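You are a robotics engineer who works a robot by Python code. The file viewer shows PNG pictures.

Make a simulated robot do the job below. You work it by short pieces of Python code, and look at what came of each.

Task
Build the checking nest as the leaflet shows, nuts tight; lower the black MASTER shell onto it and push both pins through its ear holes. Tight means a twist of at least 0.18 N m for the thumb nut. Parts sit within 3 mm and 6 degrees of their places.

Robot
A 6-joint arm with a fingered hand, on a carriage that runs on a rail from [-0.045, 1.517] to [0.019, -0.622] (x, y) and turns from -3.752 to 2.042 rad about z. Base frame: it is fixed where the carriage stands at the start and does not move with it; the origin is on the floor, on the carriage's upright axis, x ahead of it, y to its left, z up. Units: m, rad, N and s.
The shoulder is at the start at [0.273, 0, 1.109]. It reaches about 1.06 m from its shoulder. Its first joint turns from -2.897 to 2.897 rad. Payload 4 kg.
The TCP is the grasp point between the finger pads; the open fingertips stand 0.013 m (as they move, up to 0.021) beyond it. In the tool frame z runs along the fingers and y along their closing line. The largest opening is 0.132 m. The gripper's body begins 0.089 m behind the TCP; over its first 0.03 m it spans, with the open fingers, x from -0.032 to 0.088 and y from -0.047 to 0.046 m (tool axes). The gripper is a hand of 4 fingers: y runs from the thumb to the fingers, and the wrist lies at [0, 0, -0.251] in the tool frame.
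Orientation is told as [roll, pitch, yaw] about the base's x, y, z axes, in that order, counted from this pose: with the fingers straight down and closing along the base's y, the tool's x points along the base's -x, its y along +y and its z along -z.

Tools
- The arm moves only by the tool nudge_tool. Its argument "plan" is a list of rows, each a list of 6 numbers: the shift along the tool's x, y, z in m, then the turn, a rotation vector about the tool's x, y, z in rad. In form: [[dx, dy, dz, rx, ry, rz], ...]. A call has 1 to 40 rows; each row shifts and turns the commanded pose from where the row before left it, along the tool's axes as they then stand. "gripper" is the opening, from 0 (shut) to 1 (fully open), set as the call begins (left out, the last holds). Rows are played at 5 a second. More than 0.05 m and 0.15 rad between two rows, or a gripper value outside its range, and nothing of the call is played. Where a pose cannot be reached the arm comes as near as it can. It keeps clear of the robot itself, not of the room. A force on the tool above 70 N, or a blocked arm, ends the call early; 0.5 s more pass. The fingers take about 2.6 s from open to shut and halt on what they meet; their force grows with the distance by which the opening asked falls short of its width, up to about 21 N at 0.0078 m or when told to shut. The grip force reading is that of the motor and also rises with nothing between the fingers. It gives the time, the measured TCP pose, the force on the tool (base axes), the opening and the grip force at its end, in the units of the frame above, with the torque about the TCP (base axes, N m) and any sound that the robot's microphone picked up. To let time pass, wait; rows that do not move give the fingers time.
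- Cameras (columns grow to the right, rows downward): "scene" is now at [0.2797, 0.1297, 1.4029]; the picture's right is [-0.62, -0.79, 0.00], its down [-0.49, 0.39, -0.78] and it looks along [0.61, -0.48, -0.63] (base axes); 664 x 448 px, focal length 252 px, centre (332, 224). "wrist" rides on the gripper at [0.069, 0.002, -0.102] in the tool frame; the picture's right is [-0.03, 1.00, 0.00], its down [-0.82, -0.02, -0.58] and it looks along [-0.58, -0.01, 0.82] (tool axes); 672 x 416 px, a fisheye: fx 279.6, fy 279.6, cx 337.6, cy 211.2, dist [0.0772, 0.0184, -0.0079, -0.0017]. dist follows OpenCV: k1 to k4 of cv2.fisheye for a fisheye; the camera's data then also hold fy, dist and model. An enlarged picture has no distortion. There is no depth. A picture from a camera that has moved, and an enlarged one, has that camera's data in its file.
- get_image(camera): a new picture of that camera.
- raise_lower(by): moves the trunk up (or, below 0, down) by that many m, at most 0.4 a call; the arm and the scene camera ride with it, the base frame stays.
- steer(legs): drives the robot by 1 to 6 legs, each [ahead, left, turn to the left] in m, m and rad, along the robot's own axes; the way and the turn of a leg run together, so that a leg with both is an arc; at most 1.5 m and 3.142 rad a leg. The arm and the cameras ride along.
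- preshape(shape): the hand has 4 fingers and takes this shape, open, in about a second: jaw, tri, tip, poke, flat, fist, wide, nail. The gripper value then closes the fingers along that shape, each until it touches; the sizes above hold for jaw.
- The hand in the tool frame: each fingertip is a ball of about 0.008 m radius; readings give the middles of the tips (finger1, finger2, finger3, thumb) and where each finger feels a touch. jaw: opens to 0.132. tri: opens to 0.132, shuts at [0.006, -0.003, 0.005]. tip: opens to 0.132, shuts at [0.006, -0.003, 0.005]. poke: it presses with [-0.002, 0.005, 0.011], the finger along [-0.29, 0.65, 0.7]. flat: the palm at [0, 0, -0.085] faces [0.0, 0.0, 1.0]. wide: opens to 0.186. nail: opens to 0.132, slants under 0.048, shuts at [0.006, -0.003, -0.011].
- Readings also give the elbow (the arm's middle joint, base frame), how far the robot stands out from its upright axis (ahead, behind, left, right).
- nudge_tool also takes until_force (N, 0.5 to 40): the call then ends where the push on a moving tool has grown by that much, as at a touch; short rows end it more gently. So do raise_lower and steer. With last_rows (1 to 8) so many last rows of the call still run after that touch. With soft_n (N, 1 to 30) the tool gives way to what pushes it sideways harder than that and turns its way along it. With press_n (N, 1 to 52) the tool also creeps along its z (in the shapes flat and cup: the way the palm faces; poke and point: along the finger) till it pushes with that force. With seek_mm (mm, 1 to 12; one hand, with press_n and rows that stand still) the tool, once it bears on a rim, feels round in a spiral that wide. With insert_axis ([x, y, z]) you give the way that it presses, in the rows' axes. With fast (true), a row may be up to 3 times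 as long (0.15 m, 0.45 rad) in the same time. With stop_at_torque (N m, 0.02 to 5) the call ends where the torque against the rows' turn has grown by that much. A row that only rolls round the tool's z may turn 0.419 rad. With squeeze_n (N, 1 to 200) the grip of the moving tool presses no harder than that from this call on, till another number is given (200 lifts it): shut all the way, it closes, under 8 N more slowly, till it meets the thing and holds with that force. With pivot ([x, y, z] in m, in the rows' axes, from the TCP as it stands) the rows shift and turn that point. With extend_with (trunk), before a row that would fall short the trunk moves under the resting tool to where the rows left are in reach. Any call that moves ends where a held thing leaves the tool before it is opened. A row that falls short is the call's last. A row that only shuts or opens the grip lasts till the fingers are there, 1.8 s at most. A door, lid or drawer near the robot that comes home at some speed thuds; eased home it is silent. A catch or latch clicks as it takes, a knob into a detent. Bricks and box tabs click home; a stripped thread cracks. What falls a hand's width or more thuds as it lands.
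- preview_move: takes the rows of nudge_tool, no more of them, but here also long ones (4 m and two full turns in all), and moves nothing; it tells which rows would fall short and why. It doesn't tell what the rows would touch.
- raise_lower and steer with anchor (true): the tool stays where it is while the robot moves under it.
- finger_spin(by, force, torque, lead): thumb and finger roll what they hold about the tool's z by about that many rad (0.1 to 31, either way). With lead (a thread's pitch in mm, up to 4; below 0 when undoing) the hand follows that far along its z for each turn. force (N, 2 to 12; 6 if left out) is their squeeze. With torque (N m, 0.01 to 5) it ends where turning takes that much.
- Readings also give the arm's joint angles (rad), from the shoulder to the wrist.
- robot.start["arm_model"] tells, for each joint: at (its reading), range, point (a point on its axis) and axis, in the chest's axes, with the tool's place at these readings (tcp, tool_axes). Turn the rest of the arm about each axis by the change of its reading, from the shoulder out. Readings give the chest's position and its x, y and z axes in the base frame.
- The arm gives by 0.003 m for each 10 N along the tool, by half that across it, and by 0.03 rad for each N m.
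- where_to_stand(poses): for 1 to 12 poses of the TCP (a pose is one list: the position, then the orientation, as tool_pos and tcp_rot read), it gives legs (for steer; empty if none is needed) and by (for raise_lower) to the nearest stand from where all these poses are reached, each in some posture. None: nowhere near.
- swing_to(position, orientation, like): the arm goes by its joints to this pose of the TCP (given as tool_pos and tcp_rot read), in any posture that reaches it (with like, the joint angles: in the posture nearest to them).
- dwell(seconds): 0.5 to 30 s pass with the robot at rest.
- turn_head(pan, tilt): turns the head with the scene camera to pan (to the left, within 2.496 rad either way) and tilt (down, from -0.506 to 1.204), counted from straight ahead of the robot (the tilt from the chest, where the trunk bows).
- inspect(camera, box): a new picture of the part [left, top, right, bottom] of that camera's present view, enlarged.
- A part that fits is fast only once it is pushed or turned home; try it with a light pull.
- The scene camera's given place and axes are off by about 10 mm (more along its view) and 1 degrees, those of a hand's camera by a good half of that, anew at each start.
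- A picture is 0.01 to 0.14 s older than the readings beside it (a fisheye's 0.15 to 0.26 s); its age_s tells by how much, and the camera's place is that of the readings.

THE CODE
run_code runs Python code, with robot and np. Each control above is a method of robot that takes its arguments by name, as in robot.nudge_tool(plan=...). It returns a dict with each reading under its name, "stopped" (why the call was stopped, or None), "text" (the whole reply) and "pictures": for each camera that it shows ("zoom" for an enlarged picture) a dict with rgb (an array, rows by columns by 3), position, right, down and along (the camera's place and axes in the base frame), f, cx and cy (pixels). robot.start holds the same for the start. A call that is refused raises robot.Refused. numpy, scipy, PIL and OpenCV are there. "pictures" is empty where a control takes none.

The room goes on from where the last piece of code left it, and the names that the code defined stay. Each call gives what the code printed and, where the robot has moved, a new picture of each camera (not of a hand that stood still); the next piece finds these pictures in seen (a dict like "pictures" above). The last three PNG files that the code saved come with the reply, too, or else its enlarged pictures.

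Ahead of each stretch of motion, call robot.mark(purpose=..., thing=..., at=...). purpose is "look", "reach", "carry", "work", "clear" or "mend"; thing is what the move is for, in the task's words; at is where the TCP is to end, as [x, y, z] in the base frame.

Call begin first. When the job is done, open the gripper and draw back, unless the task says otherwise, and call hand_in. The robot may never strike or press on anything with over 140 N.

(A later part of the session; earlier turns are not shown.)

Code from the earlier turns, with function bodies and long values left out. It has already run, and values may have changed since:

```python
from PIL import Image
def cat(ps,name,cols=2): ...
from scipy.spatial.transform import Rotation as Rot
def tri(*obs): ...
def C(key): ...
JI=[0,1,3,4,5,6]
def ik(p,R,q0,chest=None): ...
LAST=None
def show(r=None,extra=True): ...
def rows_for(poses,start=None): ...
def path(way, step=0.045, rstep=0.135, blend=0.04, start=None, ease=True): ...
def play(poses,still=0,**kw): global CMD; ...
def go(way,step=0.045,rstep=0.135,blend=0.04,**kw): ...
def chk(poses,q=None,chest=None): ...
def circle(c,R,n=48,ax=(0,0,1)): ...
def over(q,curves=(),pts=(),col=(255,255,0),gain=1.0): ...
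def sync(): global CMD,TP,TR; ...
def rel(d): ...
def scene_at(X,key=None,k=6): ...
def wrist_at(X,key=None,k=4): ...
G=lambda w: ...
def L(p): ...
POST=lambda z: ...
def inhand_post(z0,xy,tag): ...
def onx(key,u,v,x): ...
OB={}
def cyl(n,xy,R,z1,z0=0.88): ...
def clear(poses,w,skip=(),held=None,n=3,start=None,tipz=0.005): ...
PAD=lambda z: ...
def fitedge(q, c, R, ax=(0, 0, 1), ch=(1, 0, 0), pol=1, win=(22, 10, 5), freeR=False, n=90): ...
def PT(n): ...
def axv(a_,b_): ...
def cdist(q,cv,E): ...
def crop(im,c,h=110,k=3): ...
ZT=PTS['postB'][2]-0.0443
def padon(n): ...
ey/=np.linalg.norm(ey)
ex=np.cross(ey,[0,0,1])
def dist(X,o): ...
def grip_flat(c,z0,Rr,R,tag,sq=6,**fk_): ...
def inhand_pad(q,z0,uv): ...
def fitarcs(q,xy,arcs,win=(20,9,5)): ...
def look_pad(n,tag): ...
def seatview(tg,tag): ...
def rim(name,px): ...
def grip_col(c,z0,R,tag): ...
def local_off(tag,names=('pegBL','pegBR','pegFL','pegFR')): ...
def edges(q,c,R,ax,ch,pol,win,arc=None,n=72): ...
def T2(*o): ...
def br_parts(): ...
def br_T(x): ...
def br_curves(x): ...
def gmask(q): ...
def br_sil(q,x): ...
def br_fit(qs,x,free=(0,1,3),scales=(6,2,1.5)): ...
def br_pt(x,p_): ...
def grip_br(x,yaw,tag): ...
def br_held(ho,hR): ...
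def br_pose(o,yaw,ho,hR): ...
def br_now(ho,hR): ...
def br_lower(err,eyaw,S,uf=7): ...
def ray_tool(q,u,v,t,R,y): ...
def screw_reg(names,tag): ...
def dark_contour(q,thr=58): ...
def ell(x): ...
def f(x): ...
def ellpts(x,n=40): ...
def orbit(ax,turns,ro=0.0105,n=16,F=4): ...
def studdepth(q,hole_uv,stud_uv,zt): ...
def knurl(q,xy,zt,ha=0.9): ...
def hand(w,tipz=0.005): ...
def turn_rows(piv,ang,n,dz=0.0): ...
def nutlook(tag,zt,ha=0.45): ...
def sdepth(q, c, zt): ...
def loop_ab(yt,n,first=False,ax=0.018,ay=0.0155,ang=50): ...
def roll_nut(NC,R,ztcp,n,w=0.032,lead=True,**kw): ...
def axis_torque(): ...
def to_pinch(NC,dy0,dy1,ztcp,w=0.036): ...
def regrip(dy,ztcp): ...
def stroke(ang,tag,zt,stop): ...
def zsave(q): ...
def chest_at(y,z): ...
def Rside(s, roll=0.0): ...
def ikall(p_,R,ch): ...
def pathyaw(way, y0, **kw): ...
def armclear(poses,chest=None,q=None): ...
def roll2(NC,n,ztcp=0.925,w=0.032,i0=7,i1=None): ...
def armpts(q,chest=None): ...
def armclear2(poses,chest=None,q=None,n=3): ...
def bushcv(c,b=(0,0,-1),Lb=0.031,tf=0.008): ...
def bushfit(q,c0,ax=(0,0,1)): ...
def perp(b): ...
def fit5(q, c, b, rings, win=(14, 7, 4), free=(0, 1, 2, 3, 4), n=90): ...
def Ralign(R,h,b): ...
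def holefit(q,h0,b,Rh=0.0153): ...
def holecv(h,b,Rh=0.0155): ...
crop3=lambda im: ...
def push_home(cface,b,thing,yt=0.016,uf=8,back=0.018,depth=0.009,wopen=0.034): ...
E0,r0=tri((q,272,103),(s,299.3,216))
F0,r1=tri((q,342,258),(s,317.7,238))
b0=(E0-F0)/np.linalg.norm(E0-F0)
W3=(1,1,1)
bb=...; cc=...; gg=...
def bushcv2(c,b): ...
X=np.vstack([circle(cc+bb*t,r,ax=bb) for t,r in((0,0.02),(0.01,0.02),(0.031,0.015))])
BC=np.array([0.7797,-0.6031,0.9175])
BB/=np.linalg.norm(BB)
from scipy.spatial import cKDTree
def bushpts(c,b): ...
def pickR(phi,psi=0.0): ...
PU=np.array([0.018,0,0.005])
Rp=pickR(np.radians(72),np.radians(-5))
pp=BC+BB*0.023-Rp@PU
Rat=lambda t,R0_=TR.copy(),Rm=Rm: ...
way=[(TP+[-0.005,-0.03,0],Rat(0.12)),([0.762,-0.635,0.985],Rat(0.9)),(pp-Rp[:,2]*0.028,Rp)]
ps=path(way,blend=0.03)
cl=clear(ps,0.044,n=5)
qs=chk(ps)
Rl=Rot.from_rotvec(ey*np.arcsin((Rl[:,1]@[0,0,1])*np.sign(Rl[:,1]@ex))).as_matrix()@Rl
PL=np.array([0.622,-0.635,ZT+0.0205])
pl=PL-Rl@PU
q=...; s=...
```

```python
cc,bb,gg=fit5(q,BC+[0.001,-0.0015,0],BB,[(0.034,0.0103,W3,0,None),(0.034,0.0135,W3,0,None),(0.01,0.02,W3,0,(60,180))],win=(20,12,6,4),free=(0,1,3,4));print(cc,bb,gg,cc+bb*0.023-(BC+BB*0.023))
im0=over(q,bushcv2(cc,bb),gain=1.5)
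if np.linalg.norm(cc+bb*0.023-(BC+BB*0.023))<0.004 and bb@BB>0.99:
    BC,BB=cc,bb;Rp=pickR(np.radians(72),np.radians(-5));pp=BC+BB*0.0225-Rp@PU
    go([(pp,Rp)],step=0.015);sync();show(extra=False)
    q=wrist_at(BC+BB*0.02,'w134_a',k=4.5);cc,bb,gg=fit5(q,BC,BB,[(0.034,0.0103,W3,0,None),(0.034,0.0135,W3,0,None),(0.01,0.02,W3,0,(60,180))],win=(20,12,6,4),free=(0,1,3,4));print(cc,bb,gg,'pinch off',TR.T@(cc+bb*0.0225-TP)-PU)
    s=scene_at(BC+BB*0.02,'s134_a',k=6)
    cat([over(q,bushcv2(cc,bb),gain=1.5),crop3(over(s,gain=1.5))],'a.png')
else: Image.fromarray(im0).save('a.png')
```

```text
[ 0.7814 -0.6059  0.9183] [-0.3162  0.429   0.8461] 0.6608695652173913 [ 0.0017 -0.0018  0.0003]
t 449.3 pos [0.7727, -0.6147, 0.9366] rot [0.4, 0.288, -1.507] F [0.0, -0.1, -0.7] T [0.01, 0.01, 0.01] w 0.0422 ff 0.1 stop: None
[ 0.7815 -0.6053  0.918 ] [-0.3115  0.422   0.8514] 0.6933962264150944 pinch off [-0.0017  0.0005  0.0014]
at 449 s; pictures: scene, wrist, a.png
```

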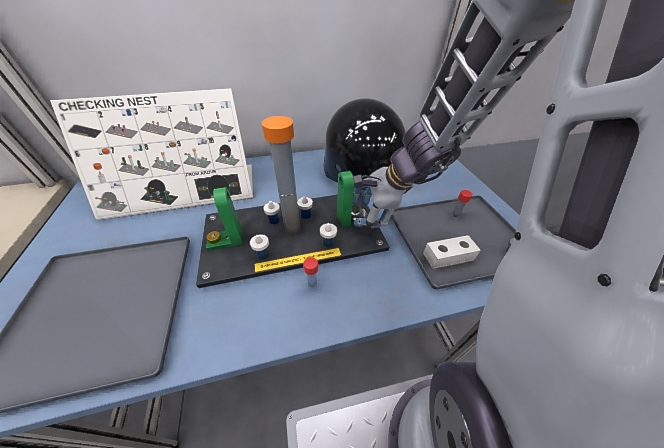

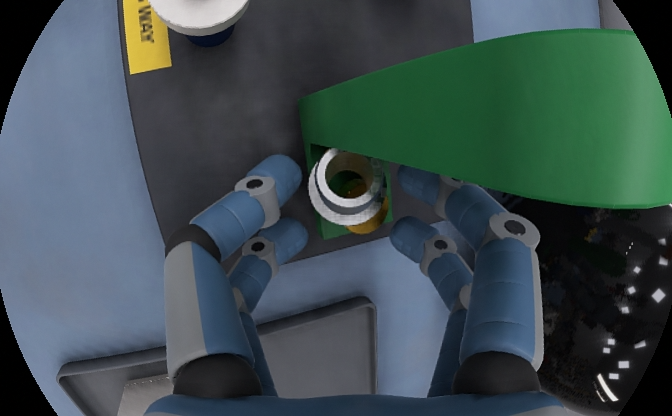

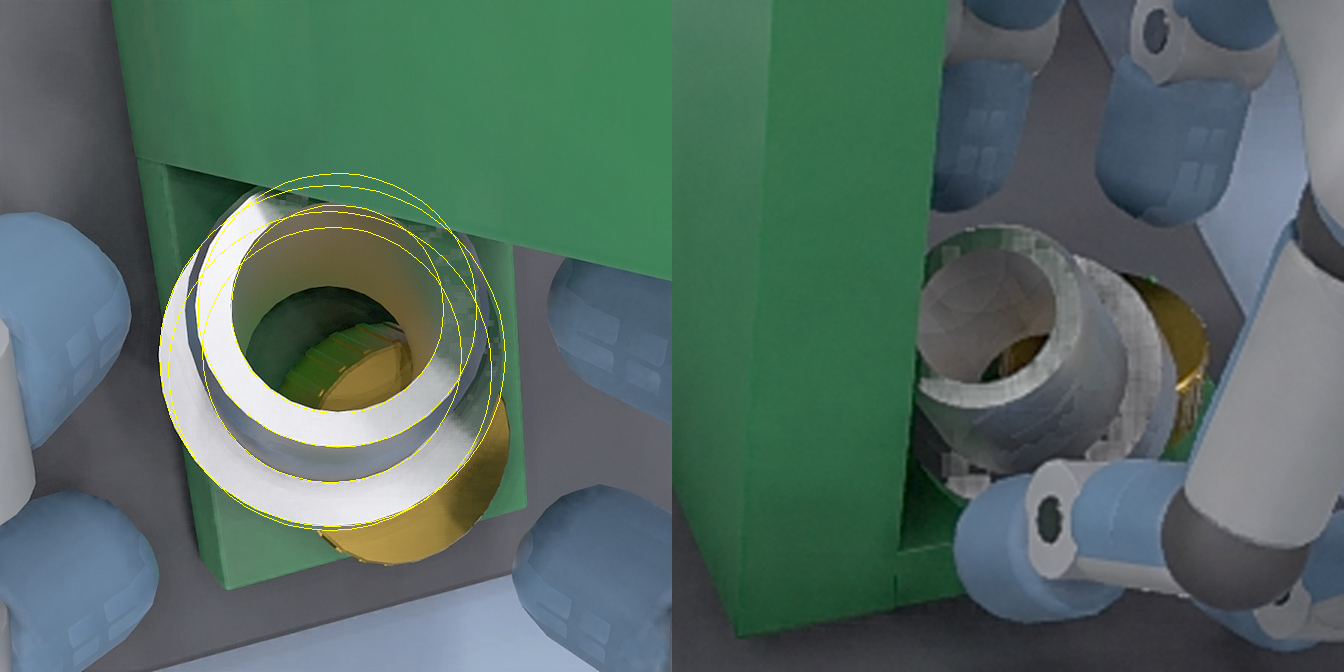

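```python
BC,BB=cc,bb
play([(BC+BB*0.0225-TR@PU,TR.copy())],still=3,gripper=G(0.021),squeeze_n=14);sync();show()
T_=np.array(LAST['fingertips'])
ER=[(0.034,0.0103,W3,0,None),(0.034,0.0135,W3,0,None),(0.01,0.02,W3,0,(60,180))]
q=wrist_at(BC+BB*0.02,'w135_a',k=4.5);cc,bb,gg=fit5(q,BC,BB,ER,win=(20,12,6,4),free=(0,1,3,4));print(cc,bb,gg,'pinch off',TR.T@(cc+bb*0.0225-TP)-PU)
ims=[over(q,bushcv2(cc,bb),gain=1.5)]
if LAST['finger_force']>6 and T_[0,1]-T_[3,1]>0.04 and gg>0.4:
    HC=TR.T@(cc-TP);HA=TR.T@bb
    go([(TP+[-0.002,-0.004,0.012],TR.copy()),(TP+[-0.025,-0.016,0.035],TR.copy())],step=0.015,blend=0.008);sync();show()
    q=wrist_at(TP+TR@(HC+HA*0.02),'w135_b',k=4.5);cc,bb,gg=fit5(q,TP+TR@HC,TR@HA,ER,win=(20,12,6,4));print(HC,HA,TR.T@(cc-TP),TR.T@bb,gg)
    ims.append(over(q,bushcv2(cc,bb),gain=1.5))
cat(ims,'a.png')
```

```text
t 450.6 pos [0.7731, -0.6156, 0.9354] rot [0.4, 0.288, -1.507] F [-0.7, 1.2, -0.5] T [0.0, -0.01, -0.01] w 0.0228 ff 6.8 stop: None
    mean force: [-0.56, 0.27, -0.07]
    fingertips: [[0.0183, 0.0196, 0.0046], [-0.0179, 0.0073, 0.0001], [-0.0181, -0.0071, 0.0004], [0.0187, -0.0201, 0.0051]]
    touch: [[0.0191, 0.0143, 0.0045], -, -, [0.0179, -0.0141, 0.0037]]
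    joint angles: [0.239, 0.351, 0.0, 2.314, 1.197, 0.405, -1.347]
    joints allow a turn about the tool's z of: [4.363, -1.571]
[ 0.7815 -0.6045  0.9176] [-0.2876  0.4005  0.87  ] 0.6650485436893204 pinch off [ 0.0002  0.0006 -0.0002]
at 451 s; pictures: scene, wrist, a.png
```

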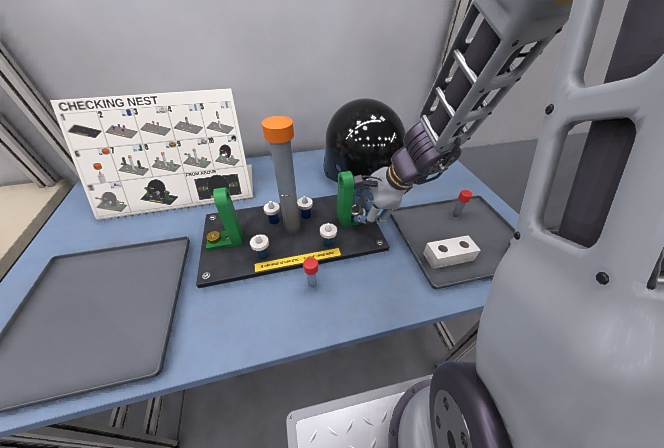

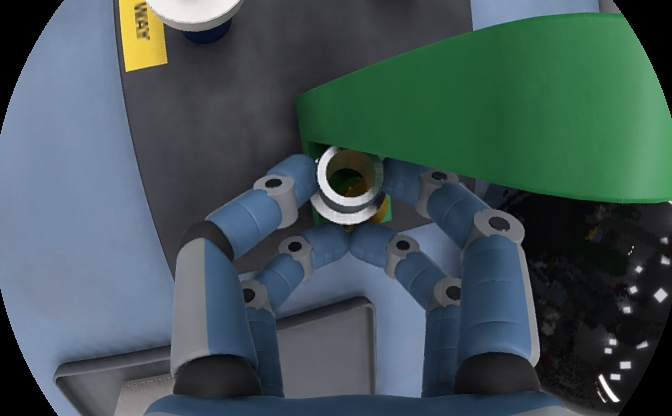

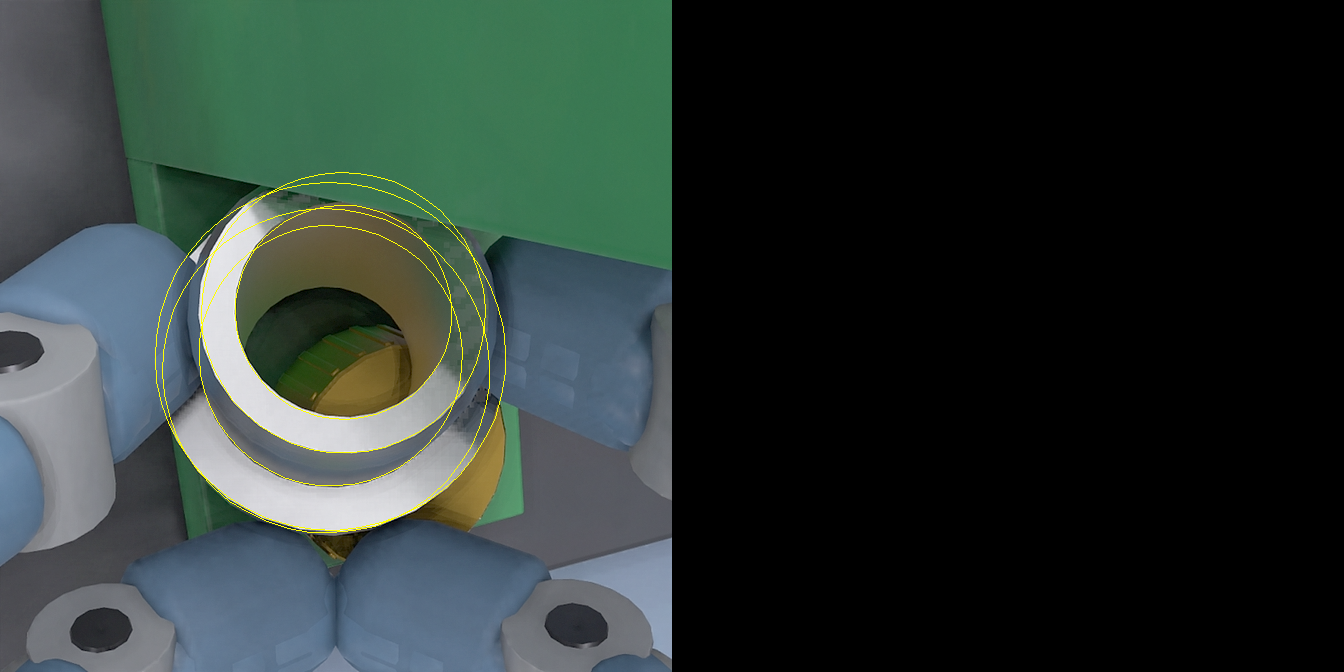

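```python
play([],still=1,gripper=0,squeeze_n=12);sync();print(LAST['finger_force'],LAST['fingertips'],LAST.get('touch'))
HC=TR.T@(cc-TP);HA=TR.T@bb
robot.mark(purpose='mend',thing='bush 1',at=L([0.615,-0.65,0.91]))
go([(TP+[-0.002,-0.004,0.012],TR.copy()),(TP+[-0.03,-0.018,0.04],TR.copy())],step=0.015,blend=0.008);sync();show()
q=wrist_at(TP+TR@(HC+HA*0.02),'w136_b',k=4.5);cc,bb,gg=fit5(q,TP+TR@HC,TR@HA,ER,win=(20,12,6,4));print(HC,HA,TR.T@(cc-TP),TR.T@bb,gg)
s=scene_at(cc+bb*0.02,'s136_a',k=6)
cat([over(q,bushcv2(cc,bb),gain=1.5),crop3(over(s,bushcv2(cc,bb),gain=1.5))],'a.png')
```

```text
11.2 [[0.0183, 0.0196, 0.0046], [-0.0187, 0.0065, 0.0008], [-0.0178, -0.0063, 0.0006], [0.0187, -0.0201, 0.0051]] [[0.0196, 0.0148, 0.0053], None, None, [0.018, -0.0142, 0.0047]]
t 452.6 pos [0.7419, -0.6324, 0.976] rot [0.4, 0.29, -1.507] F [-0.5, 0.0, -2.3] T [-0.04, 0.0, 0.0] w 0.0201 ff 12.1 stop: None
    fingertips: [[0.0183, 0.0196, 0.0046], [-0.0187, 0.0065, 0.0008], [-0.0178, -0.0063, 0.0006], [0.0186, -0.0197, 0.0051]]
    touch: [[0.0186, 0.0152, 0.0049], -, -, [0.0179, -0.0142, 0.0054]]
    joint angles: [0.305, 0.218, 0.0, 2.358, 1.004, 0.476, -1.197]
    joints allow a turn about the tool's z of: [4.189, -1.745]
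[ 0.0035 -0.0002  0.0219] [ 0.6498  0.0368 -0.7592] [0.0048 0.0006 0.023 ] [ 0.6058  0.0088 -0.7955] 0.7829787234042553
at 453 s; pictures: scene, wrist, a.png
```

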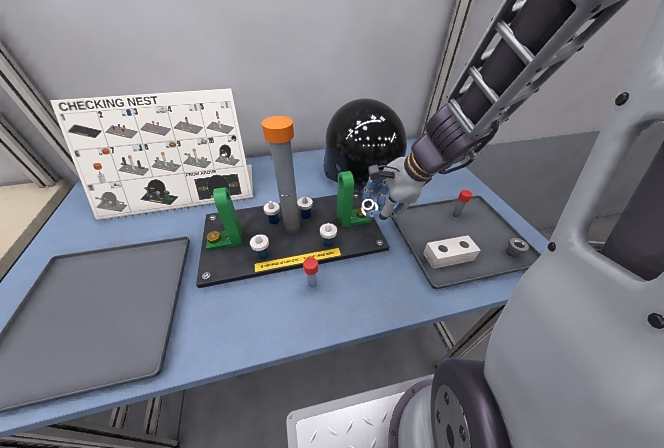

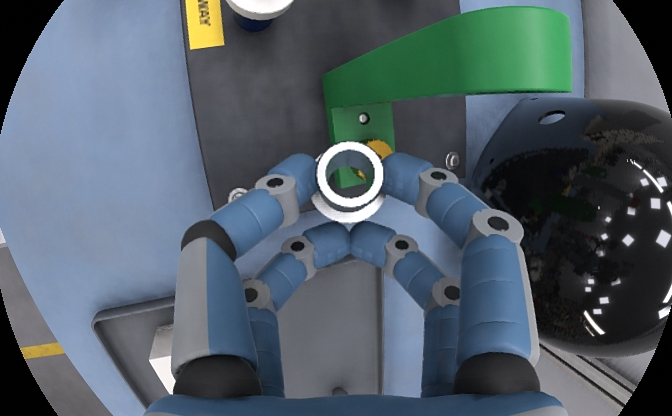

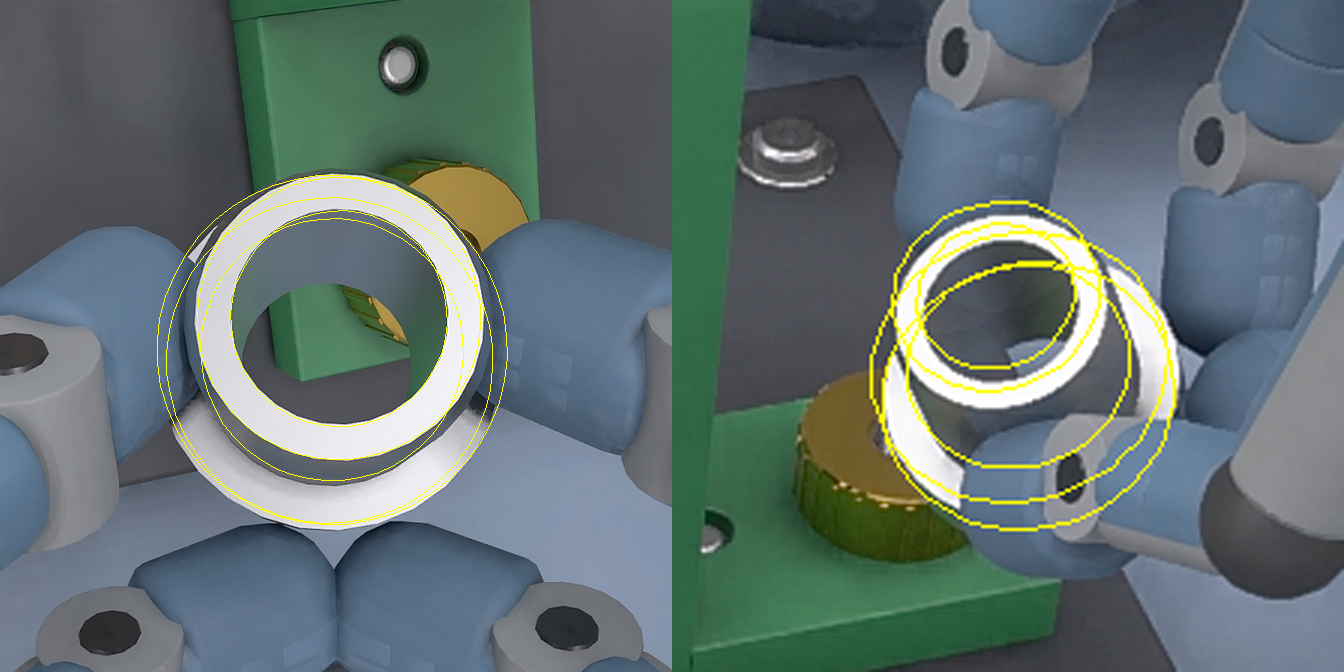

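```python
HC=TR.T@(cc-TP);HA=TR.T@bb
def Rpitch(phi,u=ey):
    up=np.array([0,0,1.]);z=np.cos(phi)*u-np.sin(phi)*up;x=np.sin(phi)*u+np.cos(phi)*up;return np.stack([x,np.cross(z,x),z],1)
Rl=Rpitch(np.radians(136));print(Rl@HA)
PL=np.array([0.620,-0.628,ZT+0.0225]);pl=PL-Rl@PU
Rm=Rot.from_matrix(TR.T@Rl).as_rotvec();Rat=lambda t,R0_=TR.copy(),Rm=Rm:R0_@Rot.from_rotvec(Rm*t).as_matrix()
way=[([0.66,-0.645,0.975],Rat(0.5)),(pl+[0,0,0.035],Rat(0.95)),(pl+[0,0,0.012],Rl)]
ps=path(way,blend=0.025,rstep=0.11);held=np.array([[*(HC+HA*t),r] for t,r in((0.005,0.02),(0.022,0.016))])
print(clear(ps,0.024,skip=('bush1',),held=held,n=4),armclear2(ps));qs=chk(ps);print(qs[:,JI].round(2))
H=hand(0.024);Z=(pl+H[:,:3]@Rl.T)[:,2]-H[:,3]-ZT;print('camera over table',Z[-6:-3],clear([(pl,Rl),(pl,Rl)],0.05,skip=('bush1',),n=3))
print(robot.preview_move(plan=rows_for(ps))['text'])
```

```text
[-0.0202  0.9929  0.1168]
[('pin1', 0.013), ('plate', 0.024), ('brR', 0.027), ('nutR', 0.031)] [('pin1', 0.06), ('pegFR_cone', 0.087), ('pegFR_pad', 0.092)]
n 12 worst 0.0 qmin [-0.4139  0.085   2.3718 -0.9929  0.3061 -1.0974] qmax [0.2772 0.4271 2.5002 0.9123 0.9205 1.2763]
[[ 0.28  0.2   2.37  0.91  0.43 -1.1 ]
 [ 0.22  0.16  2.4   0.66  0.35 -0.83]
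 [ 0.16  0.12  2.43  0.31  0.31 -0.45]
 [ 0.1   0.1   2.45 -0.09  0.31 -0.02]
 [ 0.03  0.09  2.48 -0.43  0.36  0.34]
 [-0.05  0.09  2.49 -0.66  0.44  0.61]
 [-0.13  0.11  2.5  -0.8   0.54  0.81]
 [-0.2   0.15  2.5  -0.88  0.63  0.94]
 [-0.28  0.21  2.49 -0.93  0.73  1.05]
 [-0.34  0.27  2.49 -0.95  0.83  1.13]
 [-0.4   0.35  2.47 -0.97  0.9   1.21]
 [-0.41  0.43  2.46 -0.99  0.92  1.28]]
camera over table [0.0391 0.0708 0.0739] [('plate', 0.008), ('pin1', 0.013), ('pegFR_pad', 0.052)]
every row is in reach
fingertips at the last pose, as now bent (base frame): [[0.638, -0.628, 0.914], [0.625, -0.651, 0.942], [0.613, -0.651, 0.942], [0.599, -0.629, 0.913]]
at 453 s; pictures: scene, wrist
```

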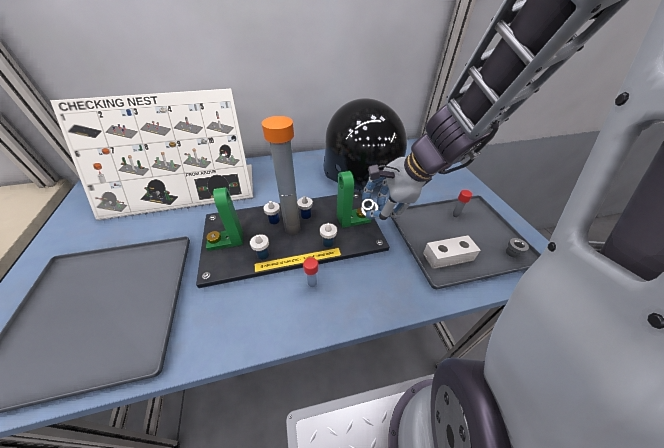

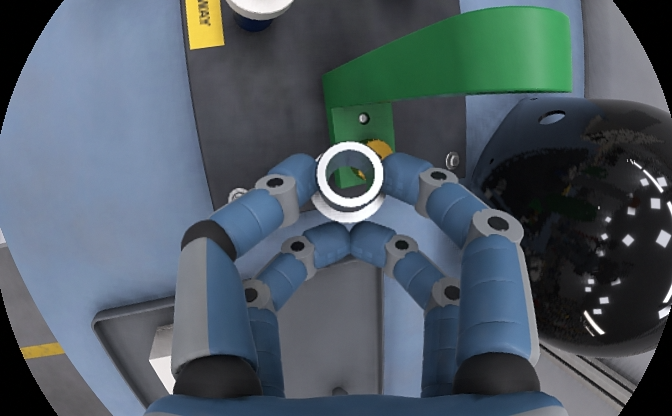

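```python
PL=np.array([0.620,-0.648,ZT+0.0225]);pl=PL-Rl@PU
way=[([0.66,-0.655,0.975],Rat(0.5)),(pl+[0,0,0.035],Rat(0.95)),(pl+[0,0,0.012],Rl)]
ps=path(way,blend=0.025,rstep=0.10);cl=clear(ps,0.024,skip=('bush1',),held=held,n=4);print(cl,armclear2(ps));qs=chk(ps)
if cl[0][1]>0.015:
    play(ps);sync();show()
    q=wrist_at(TP+TR@(HC+HA*0.02),'w138_a',k=4.5);cc,bb,gg=fit5(q,TP+TR@HC,TR@HA,ER,win=(20,12,6,4));print(HC,HA,TR.T@(cc-TP),TR.T@bb,gg,cc,bb)
    s=scene_at(cc+bb*0.02,'s138_a',k=6)
    cat([over(q,bushcv2(cc,bb),gain=1.5),crop3(over(s,bushcv2(cc,bb),gain=1.5))],'a.png')
```

```text
[('plate', 0.024), ('trayR', 0.025), ('brR', 0.028), ('nutR', 0.031)] [('pin1', 0.073), ('pegFR_cone', 0.09), ('pegFR_pad', 0.094)]
n 13 worst 0.0 qmin [-0.3595  0.0822  2.3702 -1.0489  0.305  -1.1049] qmax [0.2811 0.4191 2.5063 0.9172 0.9025 1.2816]
t 455.7 pos [0.6184, -0.6583, 0.9305] rot [0.0, -0.802, -1.541] F [1.1, -0.1, -1.2] T [-0.01, -0.03, -0.02] w 0.0199 ff 12.2 stop: None
    fingertips: [[0.0183, 0.0196, 0.0046], [-0.0187, 0.0065, 0.0008], [-0.0178, -0.0063, 0.0006], [0.0186, -0.0197, 0.0051]]
    touch: [[0.0188, 0.0157, 0.0043], -, -, [0.0179, -0.0134, 0.0052]]
    joint angles: [-0.36, 0.417, 0.0, 2.489, -1.054, 0.901, 1.288]
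    joints allow a turn about the tool's z of: [1.571, -4.189]
[0.0048 0.0006 0.023 ] [ 0.6058  0.0088 -0.7955] [ 0.0056 -0.0011  0.0228] [ 0.5775  0.0612 -0.8141] 0.7982832618025751 [ 0.6175 -0.6701  0.91  ] [0.0322 0.9884 0.1483]
at 456 s; pictures: scene, wrist, a.png
```

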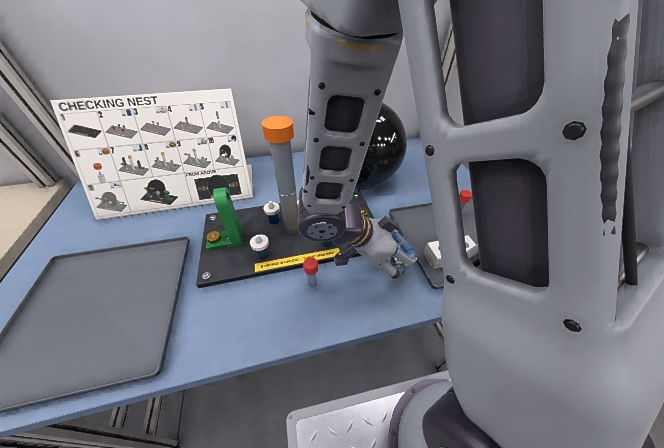

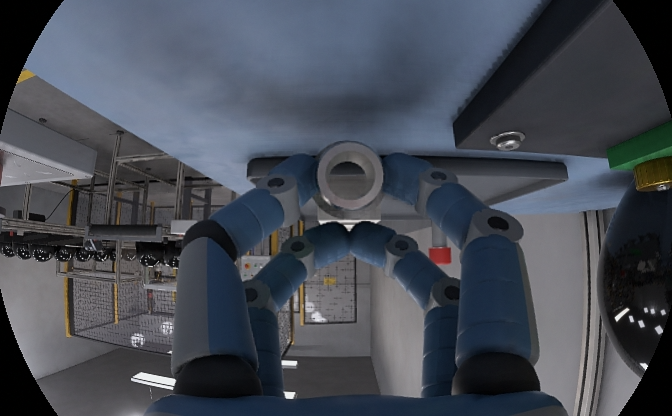

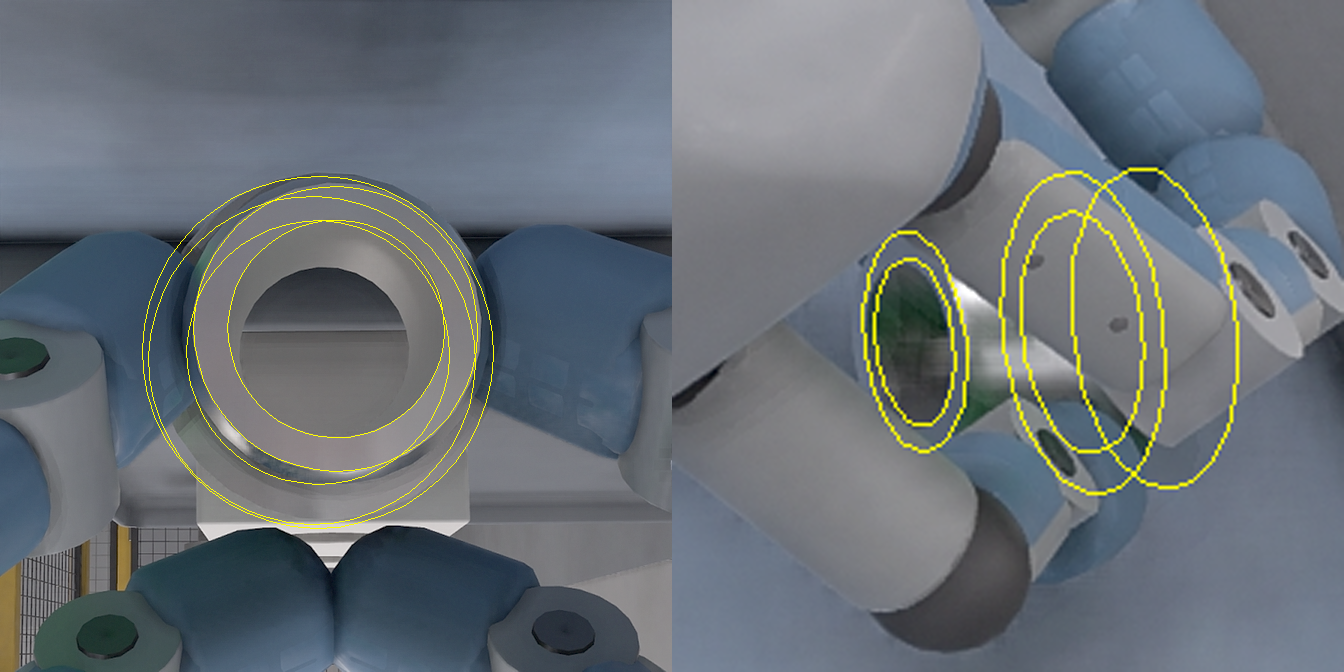

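```python
HC=TR.T@(cc-TP);HA=TR.T@bb;p0=TP.copy()
play([rel([0,0,-z]) for z in(0.006,0.010,0.013,0.016)],until_force=5);sync();show();print(TP-p0)
q=wrist_at(TP+TR@(HC+HA*0.02),'w139_a',k=4.5);cc,bb,gg=fit5(q,TP+TR@HC,TR@HA,ER,win=(20,12,6,4));print(gg,cc,bb);ims=[over(q,bushcv2(cc,bb),gain=1.5)]
if cc[2]<ZT+0.0235:
    play([],still=1,gripper=G(0.052));sync();show()
    b0=np.array([-0.02,0.975,-0.22]);c0=np.array([cc[0],cc[1]+0.003,ZT+0.0217])
    q=wrist_at(c0+b0*0.02,'w139_b',k=4.5);s=scene_at(c0+b0*0.02,'s139_a',k=6)
    ims+=[over(q,bushcv2(c0,b0),gain=1.5),crop3(over(s,bushcv2(c0,b0),gain=1.5))]
cat(ims,'a.png')
```

```text
t 457.1 pos [0.6197, -0.6576, 0.915] rot [-0.002, -0.802, -1.539] F [-0.2, 0.8, 2.0] T [0.02, -0.02, 0.01] w 0.02 ff 11.5 stop: None
    fingertips: [[0.0183, 0.0196, 0.0046], [-0.0187, 0.0065, 0.0008], [-0.0178, -0.0063, 0.0006], [0.0186, -0.0197, 0.0051]]
    touch: [[0.0194, 0.0148, 0.0057], -, -, [0.0176, -0.0134, 0.0049]]
    joint angles: [-0.36, 0.463, 0.0, 2.489, -1.084, 0.88, 1.335]
    joints allow a turn about the tool's z of: [1.571, -4.363]
[ 0.0012  0.0008 -0.0151]
0.5067264573991032 [ 0.6186 -0.6704  0.893 ] [0.0363 0.9885 0.1465]
t 458.9 pos [0.6203, -0.6576, 0.9141] rot [-0.002, -0.802, -1.539] F [-0.2, 0.5, 0.1] T [-0.01, 0.0, -0.01] w 0.0519 ff 0.1 stop: None
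    mean force: [-0.14, 0.4, 0.47]
    fingertips: [[0.0187, 0.0334, 0.0046], [-0.018, 0.0345, 0.0045], [-0.0176, -0.032, 0.0057], [0.0191, -0.0342, 0.0053]]
    joint angles: [-0.361, 0.466, 0.0, 2.489, -1.086, 0.878, 1.339]
    joints allow a turn about the tool's z of: [1.571, -4.363]
at 459 s; pictures: scene, wrist, a.png
```

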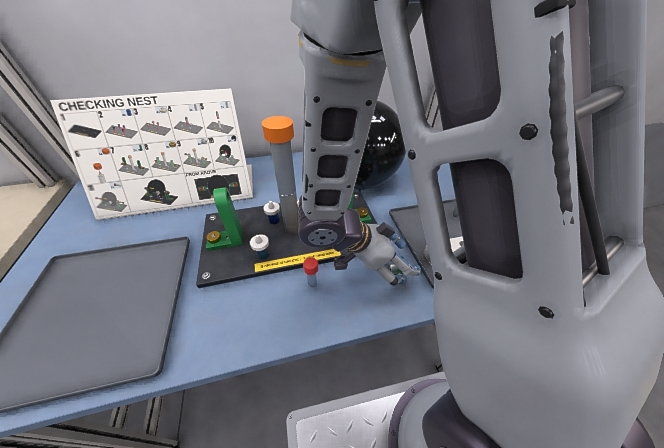

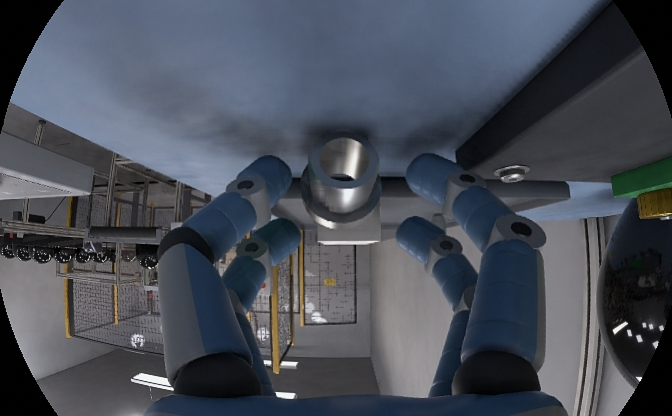

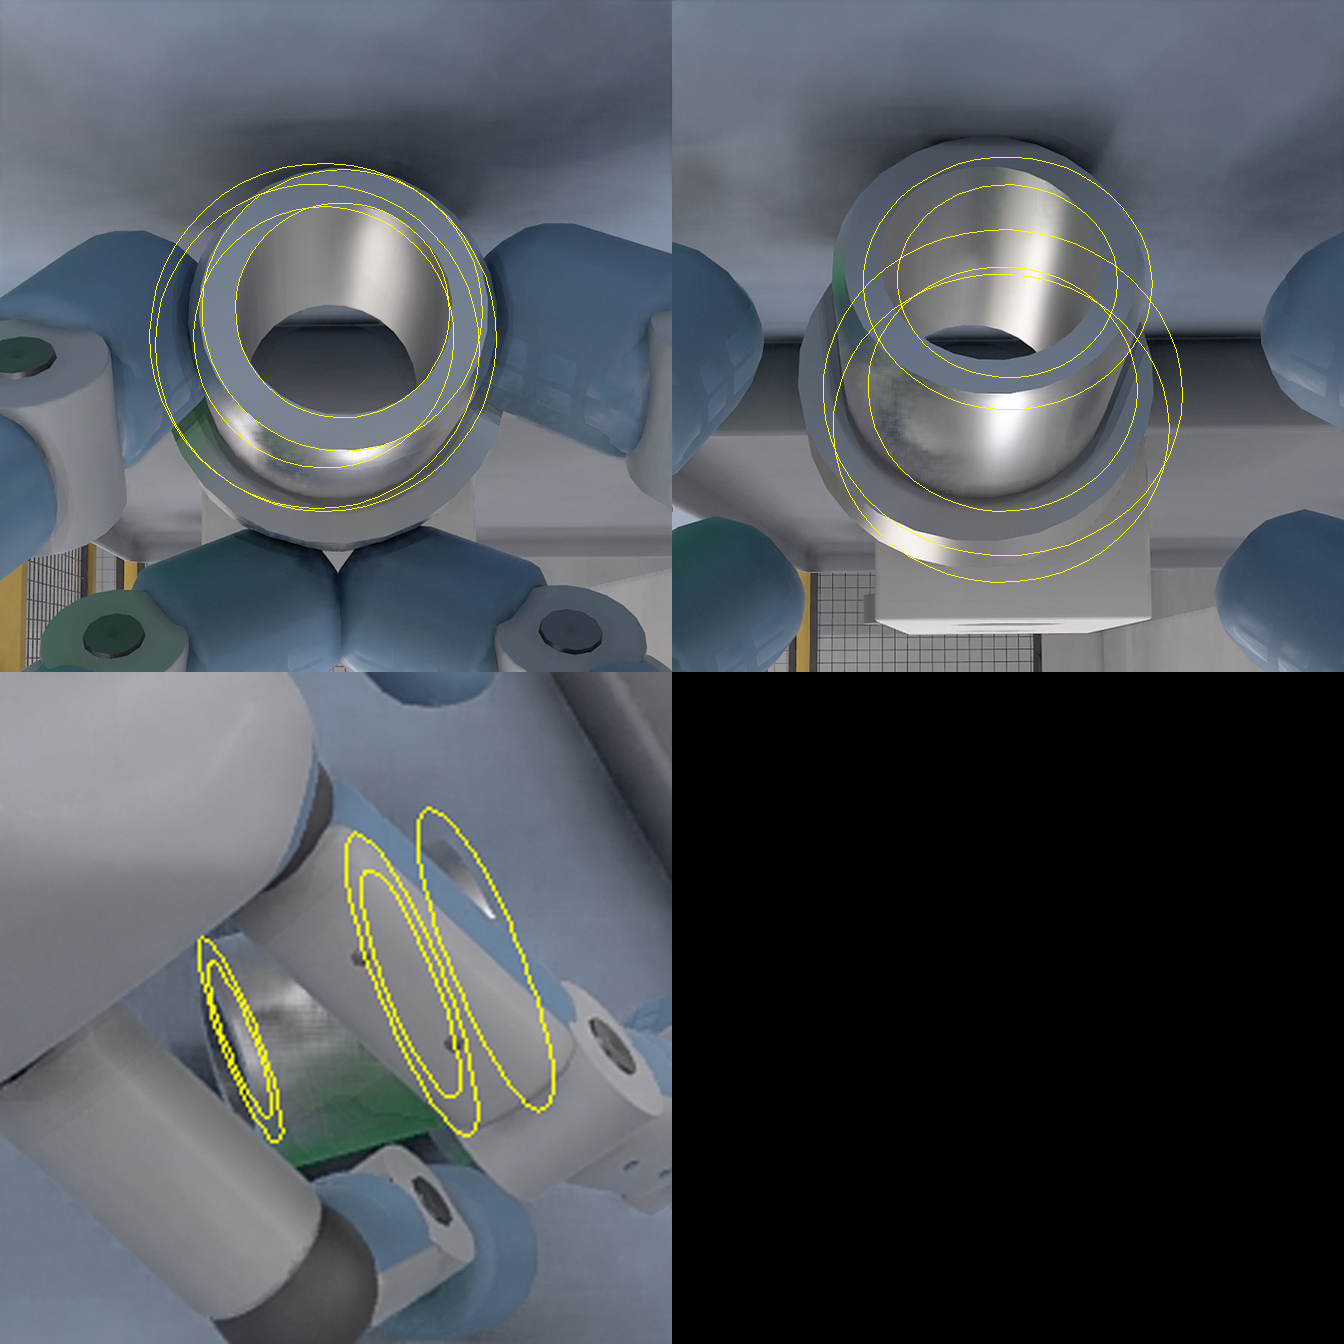

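```python
ER2=[(0.034,0.0103,W3,0,None),(0.034,0.0135,W3,0,None),(0.01,0.02,W3,0,(0,90)),(0,0.02,W3,0,(0,40))]
cc,bb,gg=fit5(q,c0+[-0.003,0,-0.0015],[0.02,0.975,-0.22],ER2,win=(20,12,6,4));print(gg,cc,bb)
u=np.array([bb[0],bb[1],0]);u/=np.linalg.norm(u);Rv=Rpitch(np.radians(90),u);pin_=cc+bb*0.0037
if gg>0.5:
    Rm=Rot.from_matrix(TR.T@Rv).as_rotvec();a0=TP+TR@PU
    W_=[]
    for t in np.linspace(0.1,1,10):
        Rk=TR@Rot.from_rotvec(Rm*t).as_matrix();W_.append((a0+(pin_+[0,0,0.001]-a0)*min(1,t*1.3)+[0,0,0.003*np.sin(np.pi*t)]-Rk@PU,Rk))
    OB['bush1']=('p',cKDTree(bushpts(cc,bb)));ps=path(W_,blend=0,rstep=0.12);cl=clear(ps,0.052,n=4);print(cl);chk(ps)
    if cl[0][1]>0.002:
        robot.mark(purpose='mend',thing='bush 1',at=L(W_[-1][0]));play(ps);sync();show(extra=False)
        q=wrist_at(cc+bb*0.017,'w140_a',k=4.5);ER3=[(0.034,0.0103,W3,0,None),(0.034,0.0135,W3,0,(0,100)),(0.01,0.02,W3,0,(0,100)),(0,0.02,W3,0,(0,70))]
        c2,b2,g2=fit5(q,cc,bb,ER3,win=(20,12,6,4));print(g2,c2,b2,'pinch off',TR.T@(c2+b2*0.0037-TP)-PU)
        s=scene_at(cc+bb*0.02,'s140_a',k=6)
        cat([over(q,bushcv2(c2,b2),gain=1.5),crop3(over(s,bushcv2(c2,b2),gain=1.5))],'a.png')
```

```text
0.8205128205128205 [ 0.6153 -0.6675  0.8993] [ 0.0333  0.979  -0.1995]
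[('trayR', 0.001), ('bush1', 0.004), ('plate', 0.006), ('block', 0.022)]
n 8 worst 0.0 qmin [-0.3217  0.2451  2.4934 -1.0817  0.3781 -0.2355] qmax [0.2696 0.4292 2.5294 0.0002 0.8222 1.2984]
at 459 s; pictures: none, as the robot has not moved
```

```python
Rv=Rpitch(np.radians(97),u);Rm=Rot.from_matrix(TR.T@Rv).as_rotvec();a0=TP+TR@PU;W_=[]
for t in np.linspace(0.1,1,10):
    Rk=TR@Rot.from_rotvec(Rm*t).as_matrix();W_.append((a0+(pin_+[0,0,0.001]-a0)*min(1,t*1.3)+[0,0,0.003*np.sin(np.pi*t)]-Rk@PU,Rk))
ps=path(W_,blend=0,rstep=0.12);cl=clear(ps,0.052,n=4);print(cl);chk(ps)
ER3=[(0.034,0.0103,W3,0,None),(0.034,0.0135,W3,0,(0,100)),(0.01,0.02,W3,0,(0,100)),(0,0.02,W3,0,(0,70))]
if cl[0][1]>0.002:
    robot.mark(purpose='mend',thing='bush 1',at=L(W_[-1][0]));play(ps);sync();show(extra=False)
    q=wrist_at(cc+bb*0.017,'w140_a',k=4.5)
    c2,b2,g2=fit5(q,cc,bb,ER3,win=(20,12,6,4));print(g2,c2,b2,'pinch off',TR.T@(c2+b2*0.0037-TP)-PU)
    s=scene_at(cc+bb*0.02,'s140_a',k=6)
    cat([over(q,bushcv2(c2,b2),gain=1.5),crop3(over(s,bushcv2(c2,b2),gain=1.5))],'a.png')
```

```text
[('bush1', 0.004), ('trayR', 0.005), ('plate', 0.006), ('block', 0.023)]
n 7 worst 0.0 qmin [-0.321   0.2498  2.5015 -1.0812  0.3821  0.1659] qmax [ 0.1745  0.4289  2.5283 -0.3294  0.8228  1.2979]
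t 460.6 pos [0.6146, -0.6803, 0.9085] rot [-0.002, -0.122, -1.609] F [-0.4, -0.3, -0.9] T [0.0, -0.04, 0.0] w 0.0522 ff 0.1 stop: None
0.8809523809523809 [ 0.6165 -0.6674  0.8997] [ 0.0393  0.9795 -0.1963] pinch off [0.0007 0.0011 0.0016]
at 461 s; pictures: scene, wrist, a.png
```

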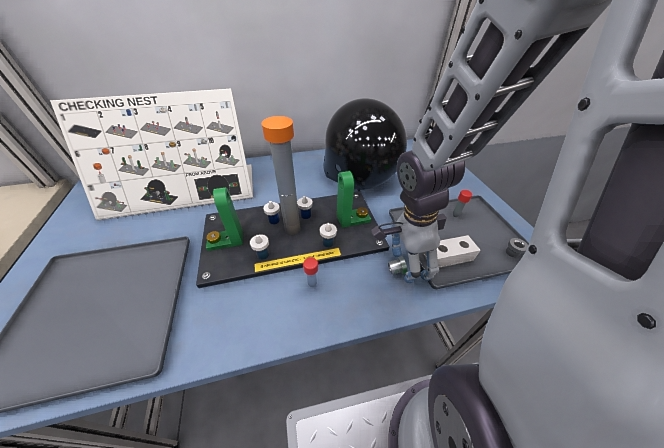

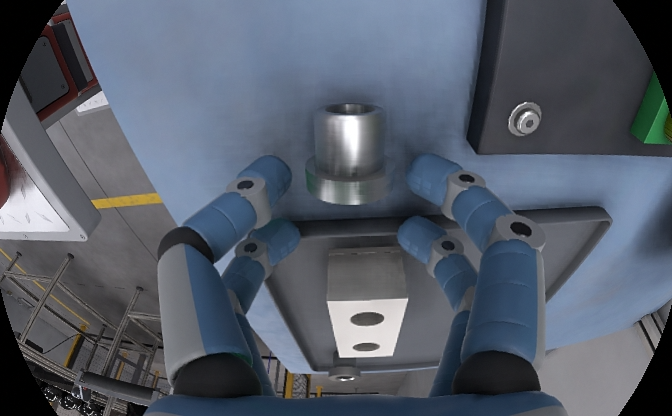

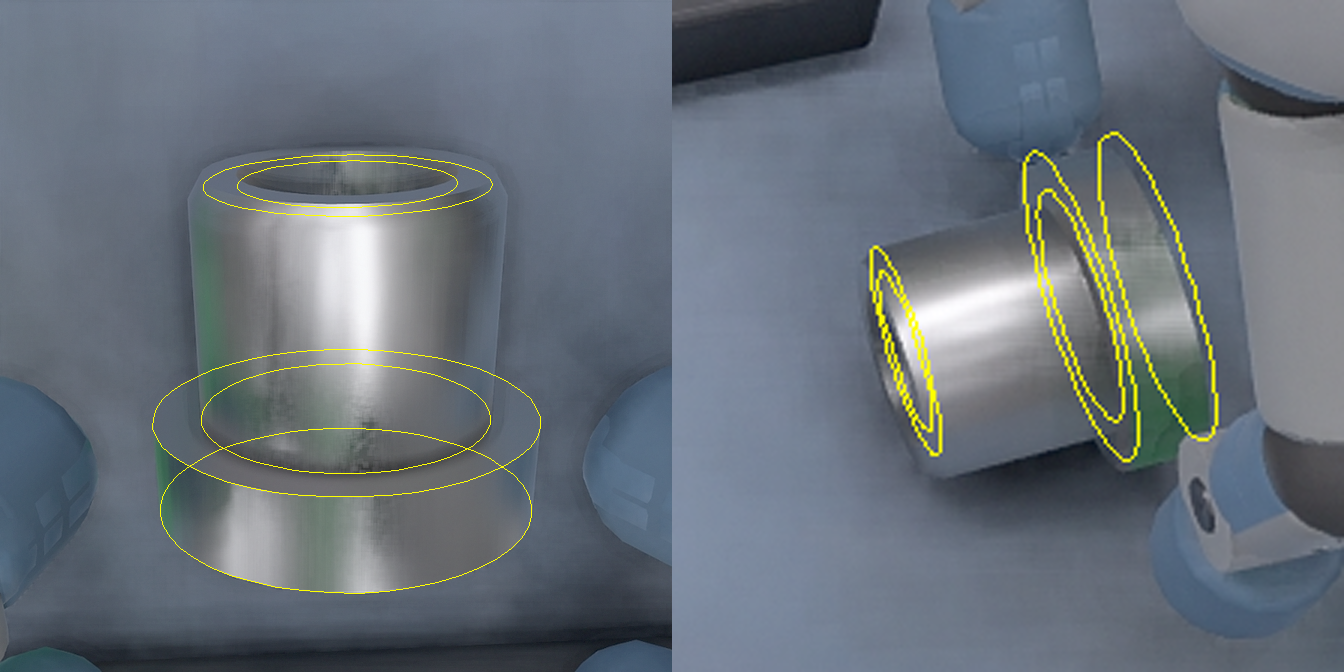

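```python
T_=np.array(LAST['fingertips']);print(T_)
tw=[TP+TR@t for t in T_];d=tw[0]-q['position'];cv=[circle(t,0.008,ax=t-q['position']) for t in tw]
q=wrist_at(c2+b2*0.005,'w141_a',k=3.5)
LBn=0.035
def bushcv2(c,b): return [circle(c,0.02,ax=b),circle(c+b*0.01,0.02,ax=b),circle(c+b*0.01,0.015,ax=b),circle(c+b*LBn,0.0135,ax=b),circle(c+b*LBn,0.0103,ax=b)]
for Lx in(0.034,0.035,0.036):
    ER3=[(Lx,0.0103,W3,0,None),(Lx,0.0135,W3,0,(0,100)),(0.01,0.02,W3,0,(0,100)),(0,0.02,W3,0,(0,80))]
    c3,b3,g3=fit5(C('w140_a'),c2,b2,ER3,win=(12,6,4));print(Lx,g3,c3,b3,'pinch off',TR.T@(c3+b3*0.0037-TP)-PU)
Image.fromarray(over(q,bushcv2(c2,b2)+cv,pts=tw+[tw[0]-TR[:,1]*0.008,tw[3]+TR[:,1]*0.008],gain=1.5)).resize((1008,1008)).save('a.png')
```

```text
[[ 0.0187  0.0334  0.0046]
 [-0.018   0.0345  0.0045]
 [-0.0181 -0.0334  0.0048]
 [ 0.0191 -0.0342  0.0053]]
0.034 0.8651162790697674 [ 0.6165 -0.6674  0.8997] [ 0.0392  0.9795 -0.1963] pinch off [0.0007 0.0011 0.0016]
0.035 0.5784313725490197 [ 0.6166 -0.668   0.8994] [ 0.0376  0.9763 -0.2118] pinch off [0.0002 0.0012 0.002 ]
0.036 0.6476683937823834 [ 0.6165 -0.6691  0.8989] [ 0.0395  0.9697 -0.2399] pinch off [-0.0008  0.0012  0.0027]
at 461 s; pictures: a.png
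```

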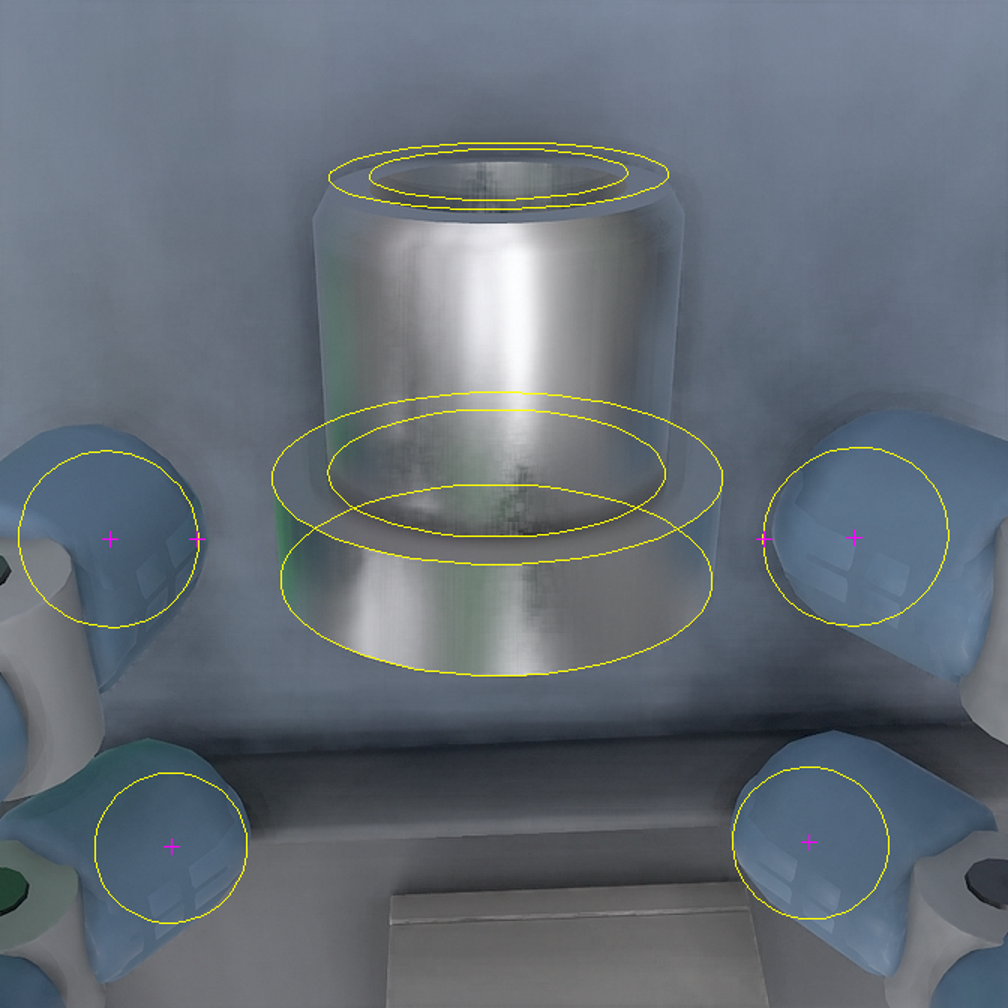

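```python
LBn=0.034
ER3=[(0.034,0.0103,W3,0,None),(0.034,0.0135,W3,0,(0,100)),(0.01,0.02,W3,0,(0,100)),(0,0.02,W3,0,(0,80))]
play([(TP+TR@[-0.0002,0.0011,0.0012],TR.copy())],still=4,gripper=0,squeeze_n=12);sync();show()
q=wrist_at(c2+b2*0.017,'w142_a',k=4.5);cc,bb,gg=fit5(q,c2,b2,ER3,win=(16,8,4));print(gg,cc,bb,'pinch off',TR.T@(cc+bb*0.0037-TP)-PU);ims=[over(q,bushcv2(cc,bb),gain=1.5)]
T_=np.array(LAST['fingertips']);HC=TR.T@(cc-TP);HA=TR.T@bb
if LAST['finger_force']>7 and T_[0,1]-T_[3,1]>0.045 and abs(HA[1])<0.08:
    go([(TP+[0.003,0,0.012],TR.copy()),(TP+[0.02,0,0.04],TR.copy())],step=0.02,blend=0.008);sync();show()
    q=wrist_at(TP+TR@(HC+HA*0.017),'w142_b',k=4.5);cc,bb,gg=fit5(q,TP+TR@HC,TR@HA,ER3,win=(16,8,4));print(HC,HA,TR.T@(cc-TP),TR.T@bb,gg);ims.append(over(q,bushcv2(cc,bb),gain=1.5))
cat(ims,'a.png')
```

```text
t 462.1 pos [0.616, -0.6826, 0.9069] rot [-0.002, -0.124, -1.609] F [0.0, 0.3, 0.0] T [0.01, 0.01, 0.0] w 0.03 ff 0.0 stop: None
    mean force: [-0.28, -0.15, 0.07]
    fingertips: [[0.018, 0.0276, 0.0058], [-0.0176, 0.0163, 0.0052], [-0.0181, -0.0169, 0.0042], [0.0186, -0.0283, 0.0056]]
    joint angles: [0.175, 0.253, 0.0, 2.506, -0.326, 0.387, 0.166]
    joints allow a turn about the tool's z of: [2.793, -3.142]
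0.9041095890410958 [ 0.6159 -0.6677  0.8986] [ 0.0278  0.9773 -0.2088] pinch off [0.0005 0.0003 0.0012]
at 462 s; pictures: scene, wrist, a.png
```

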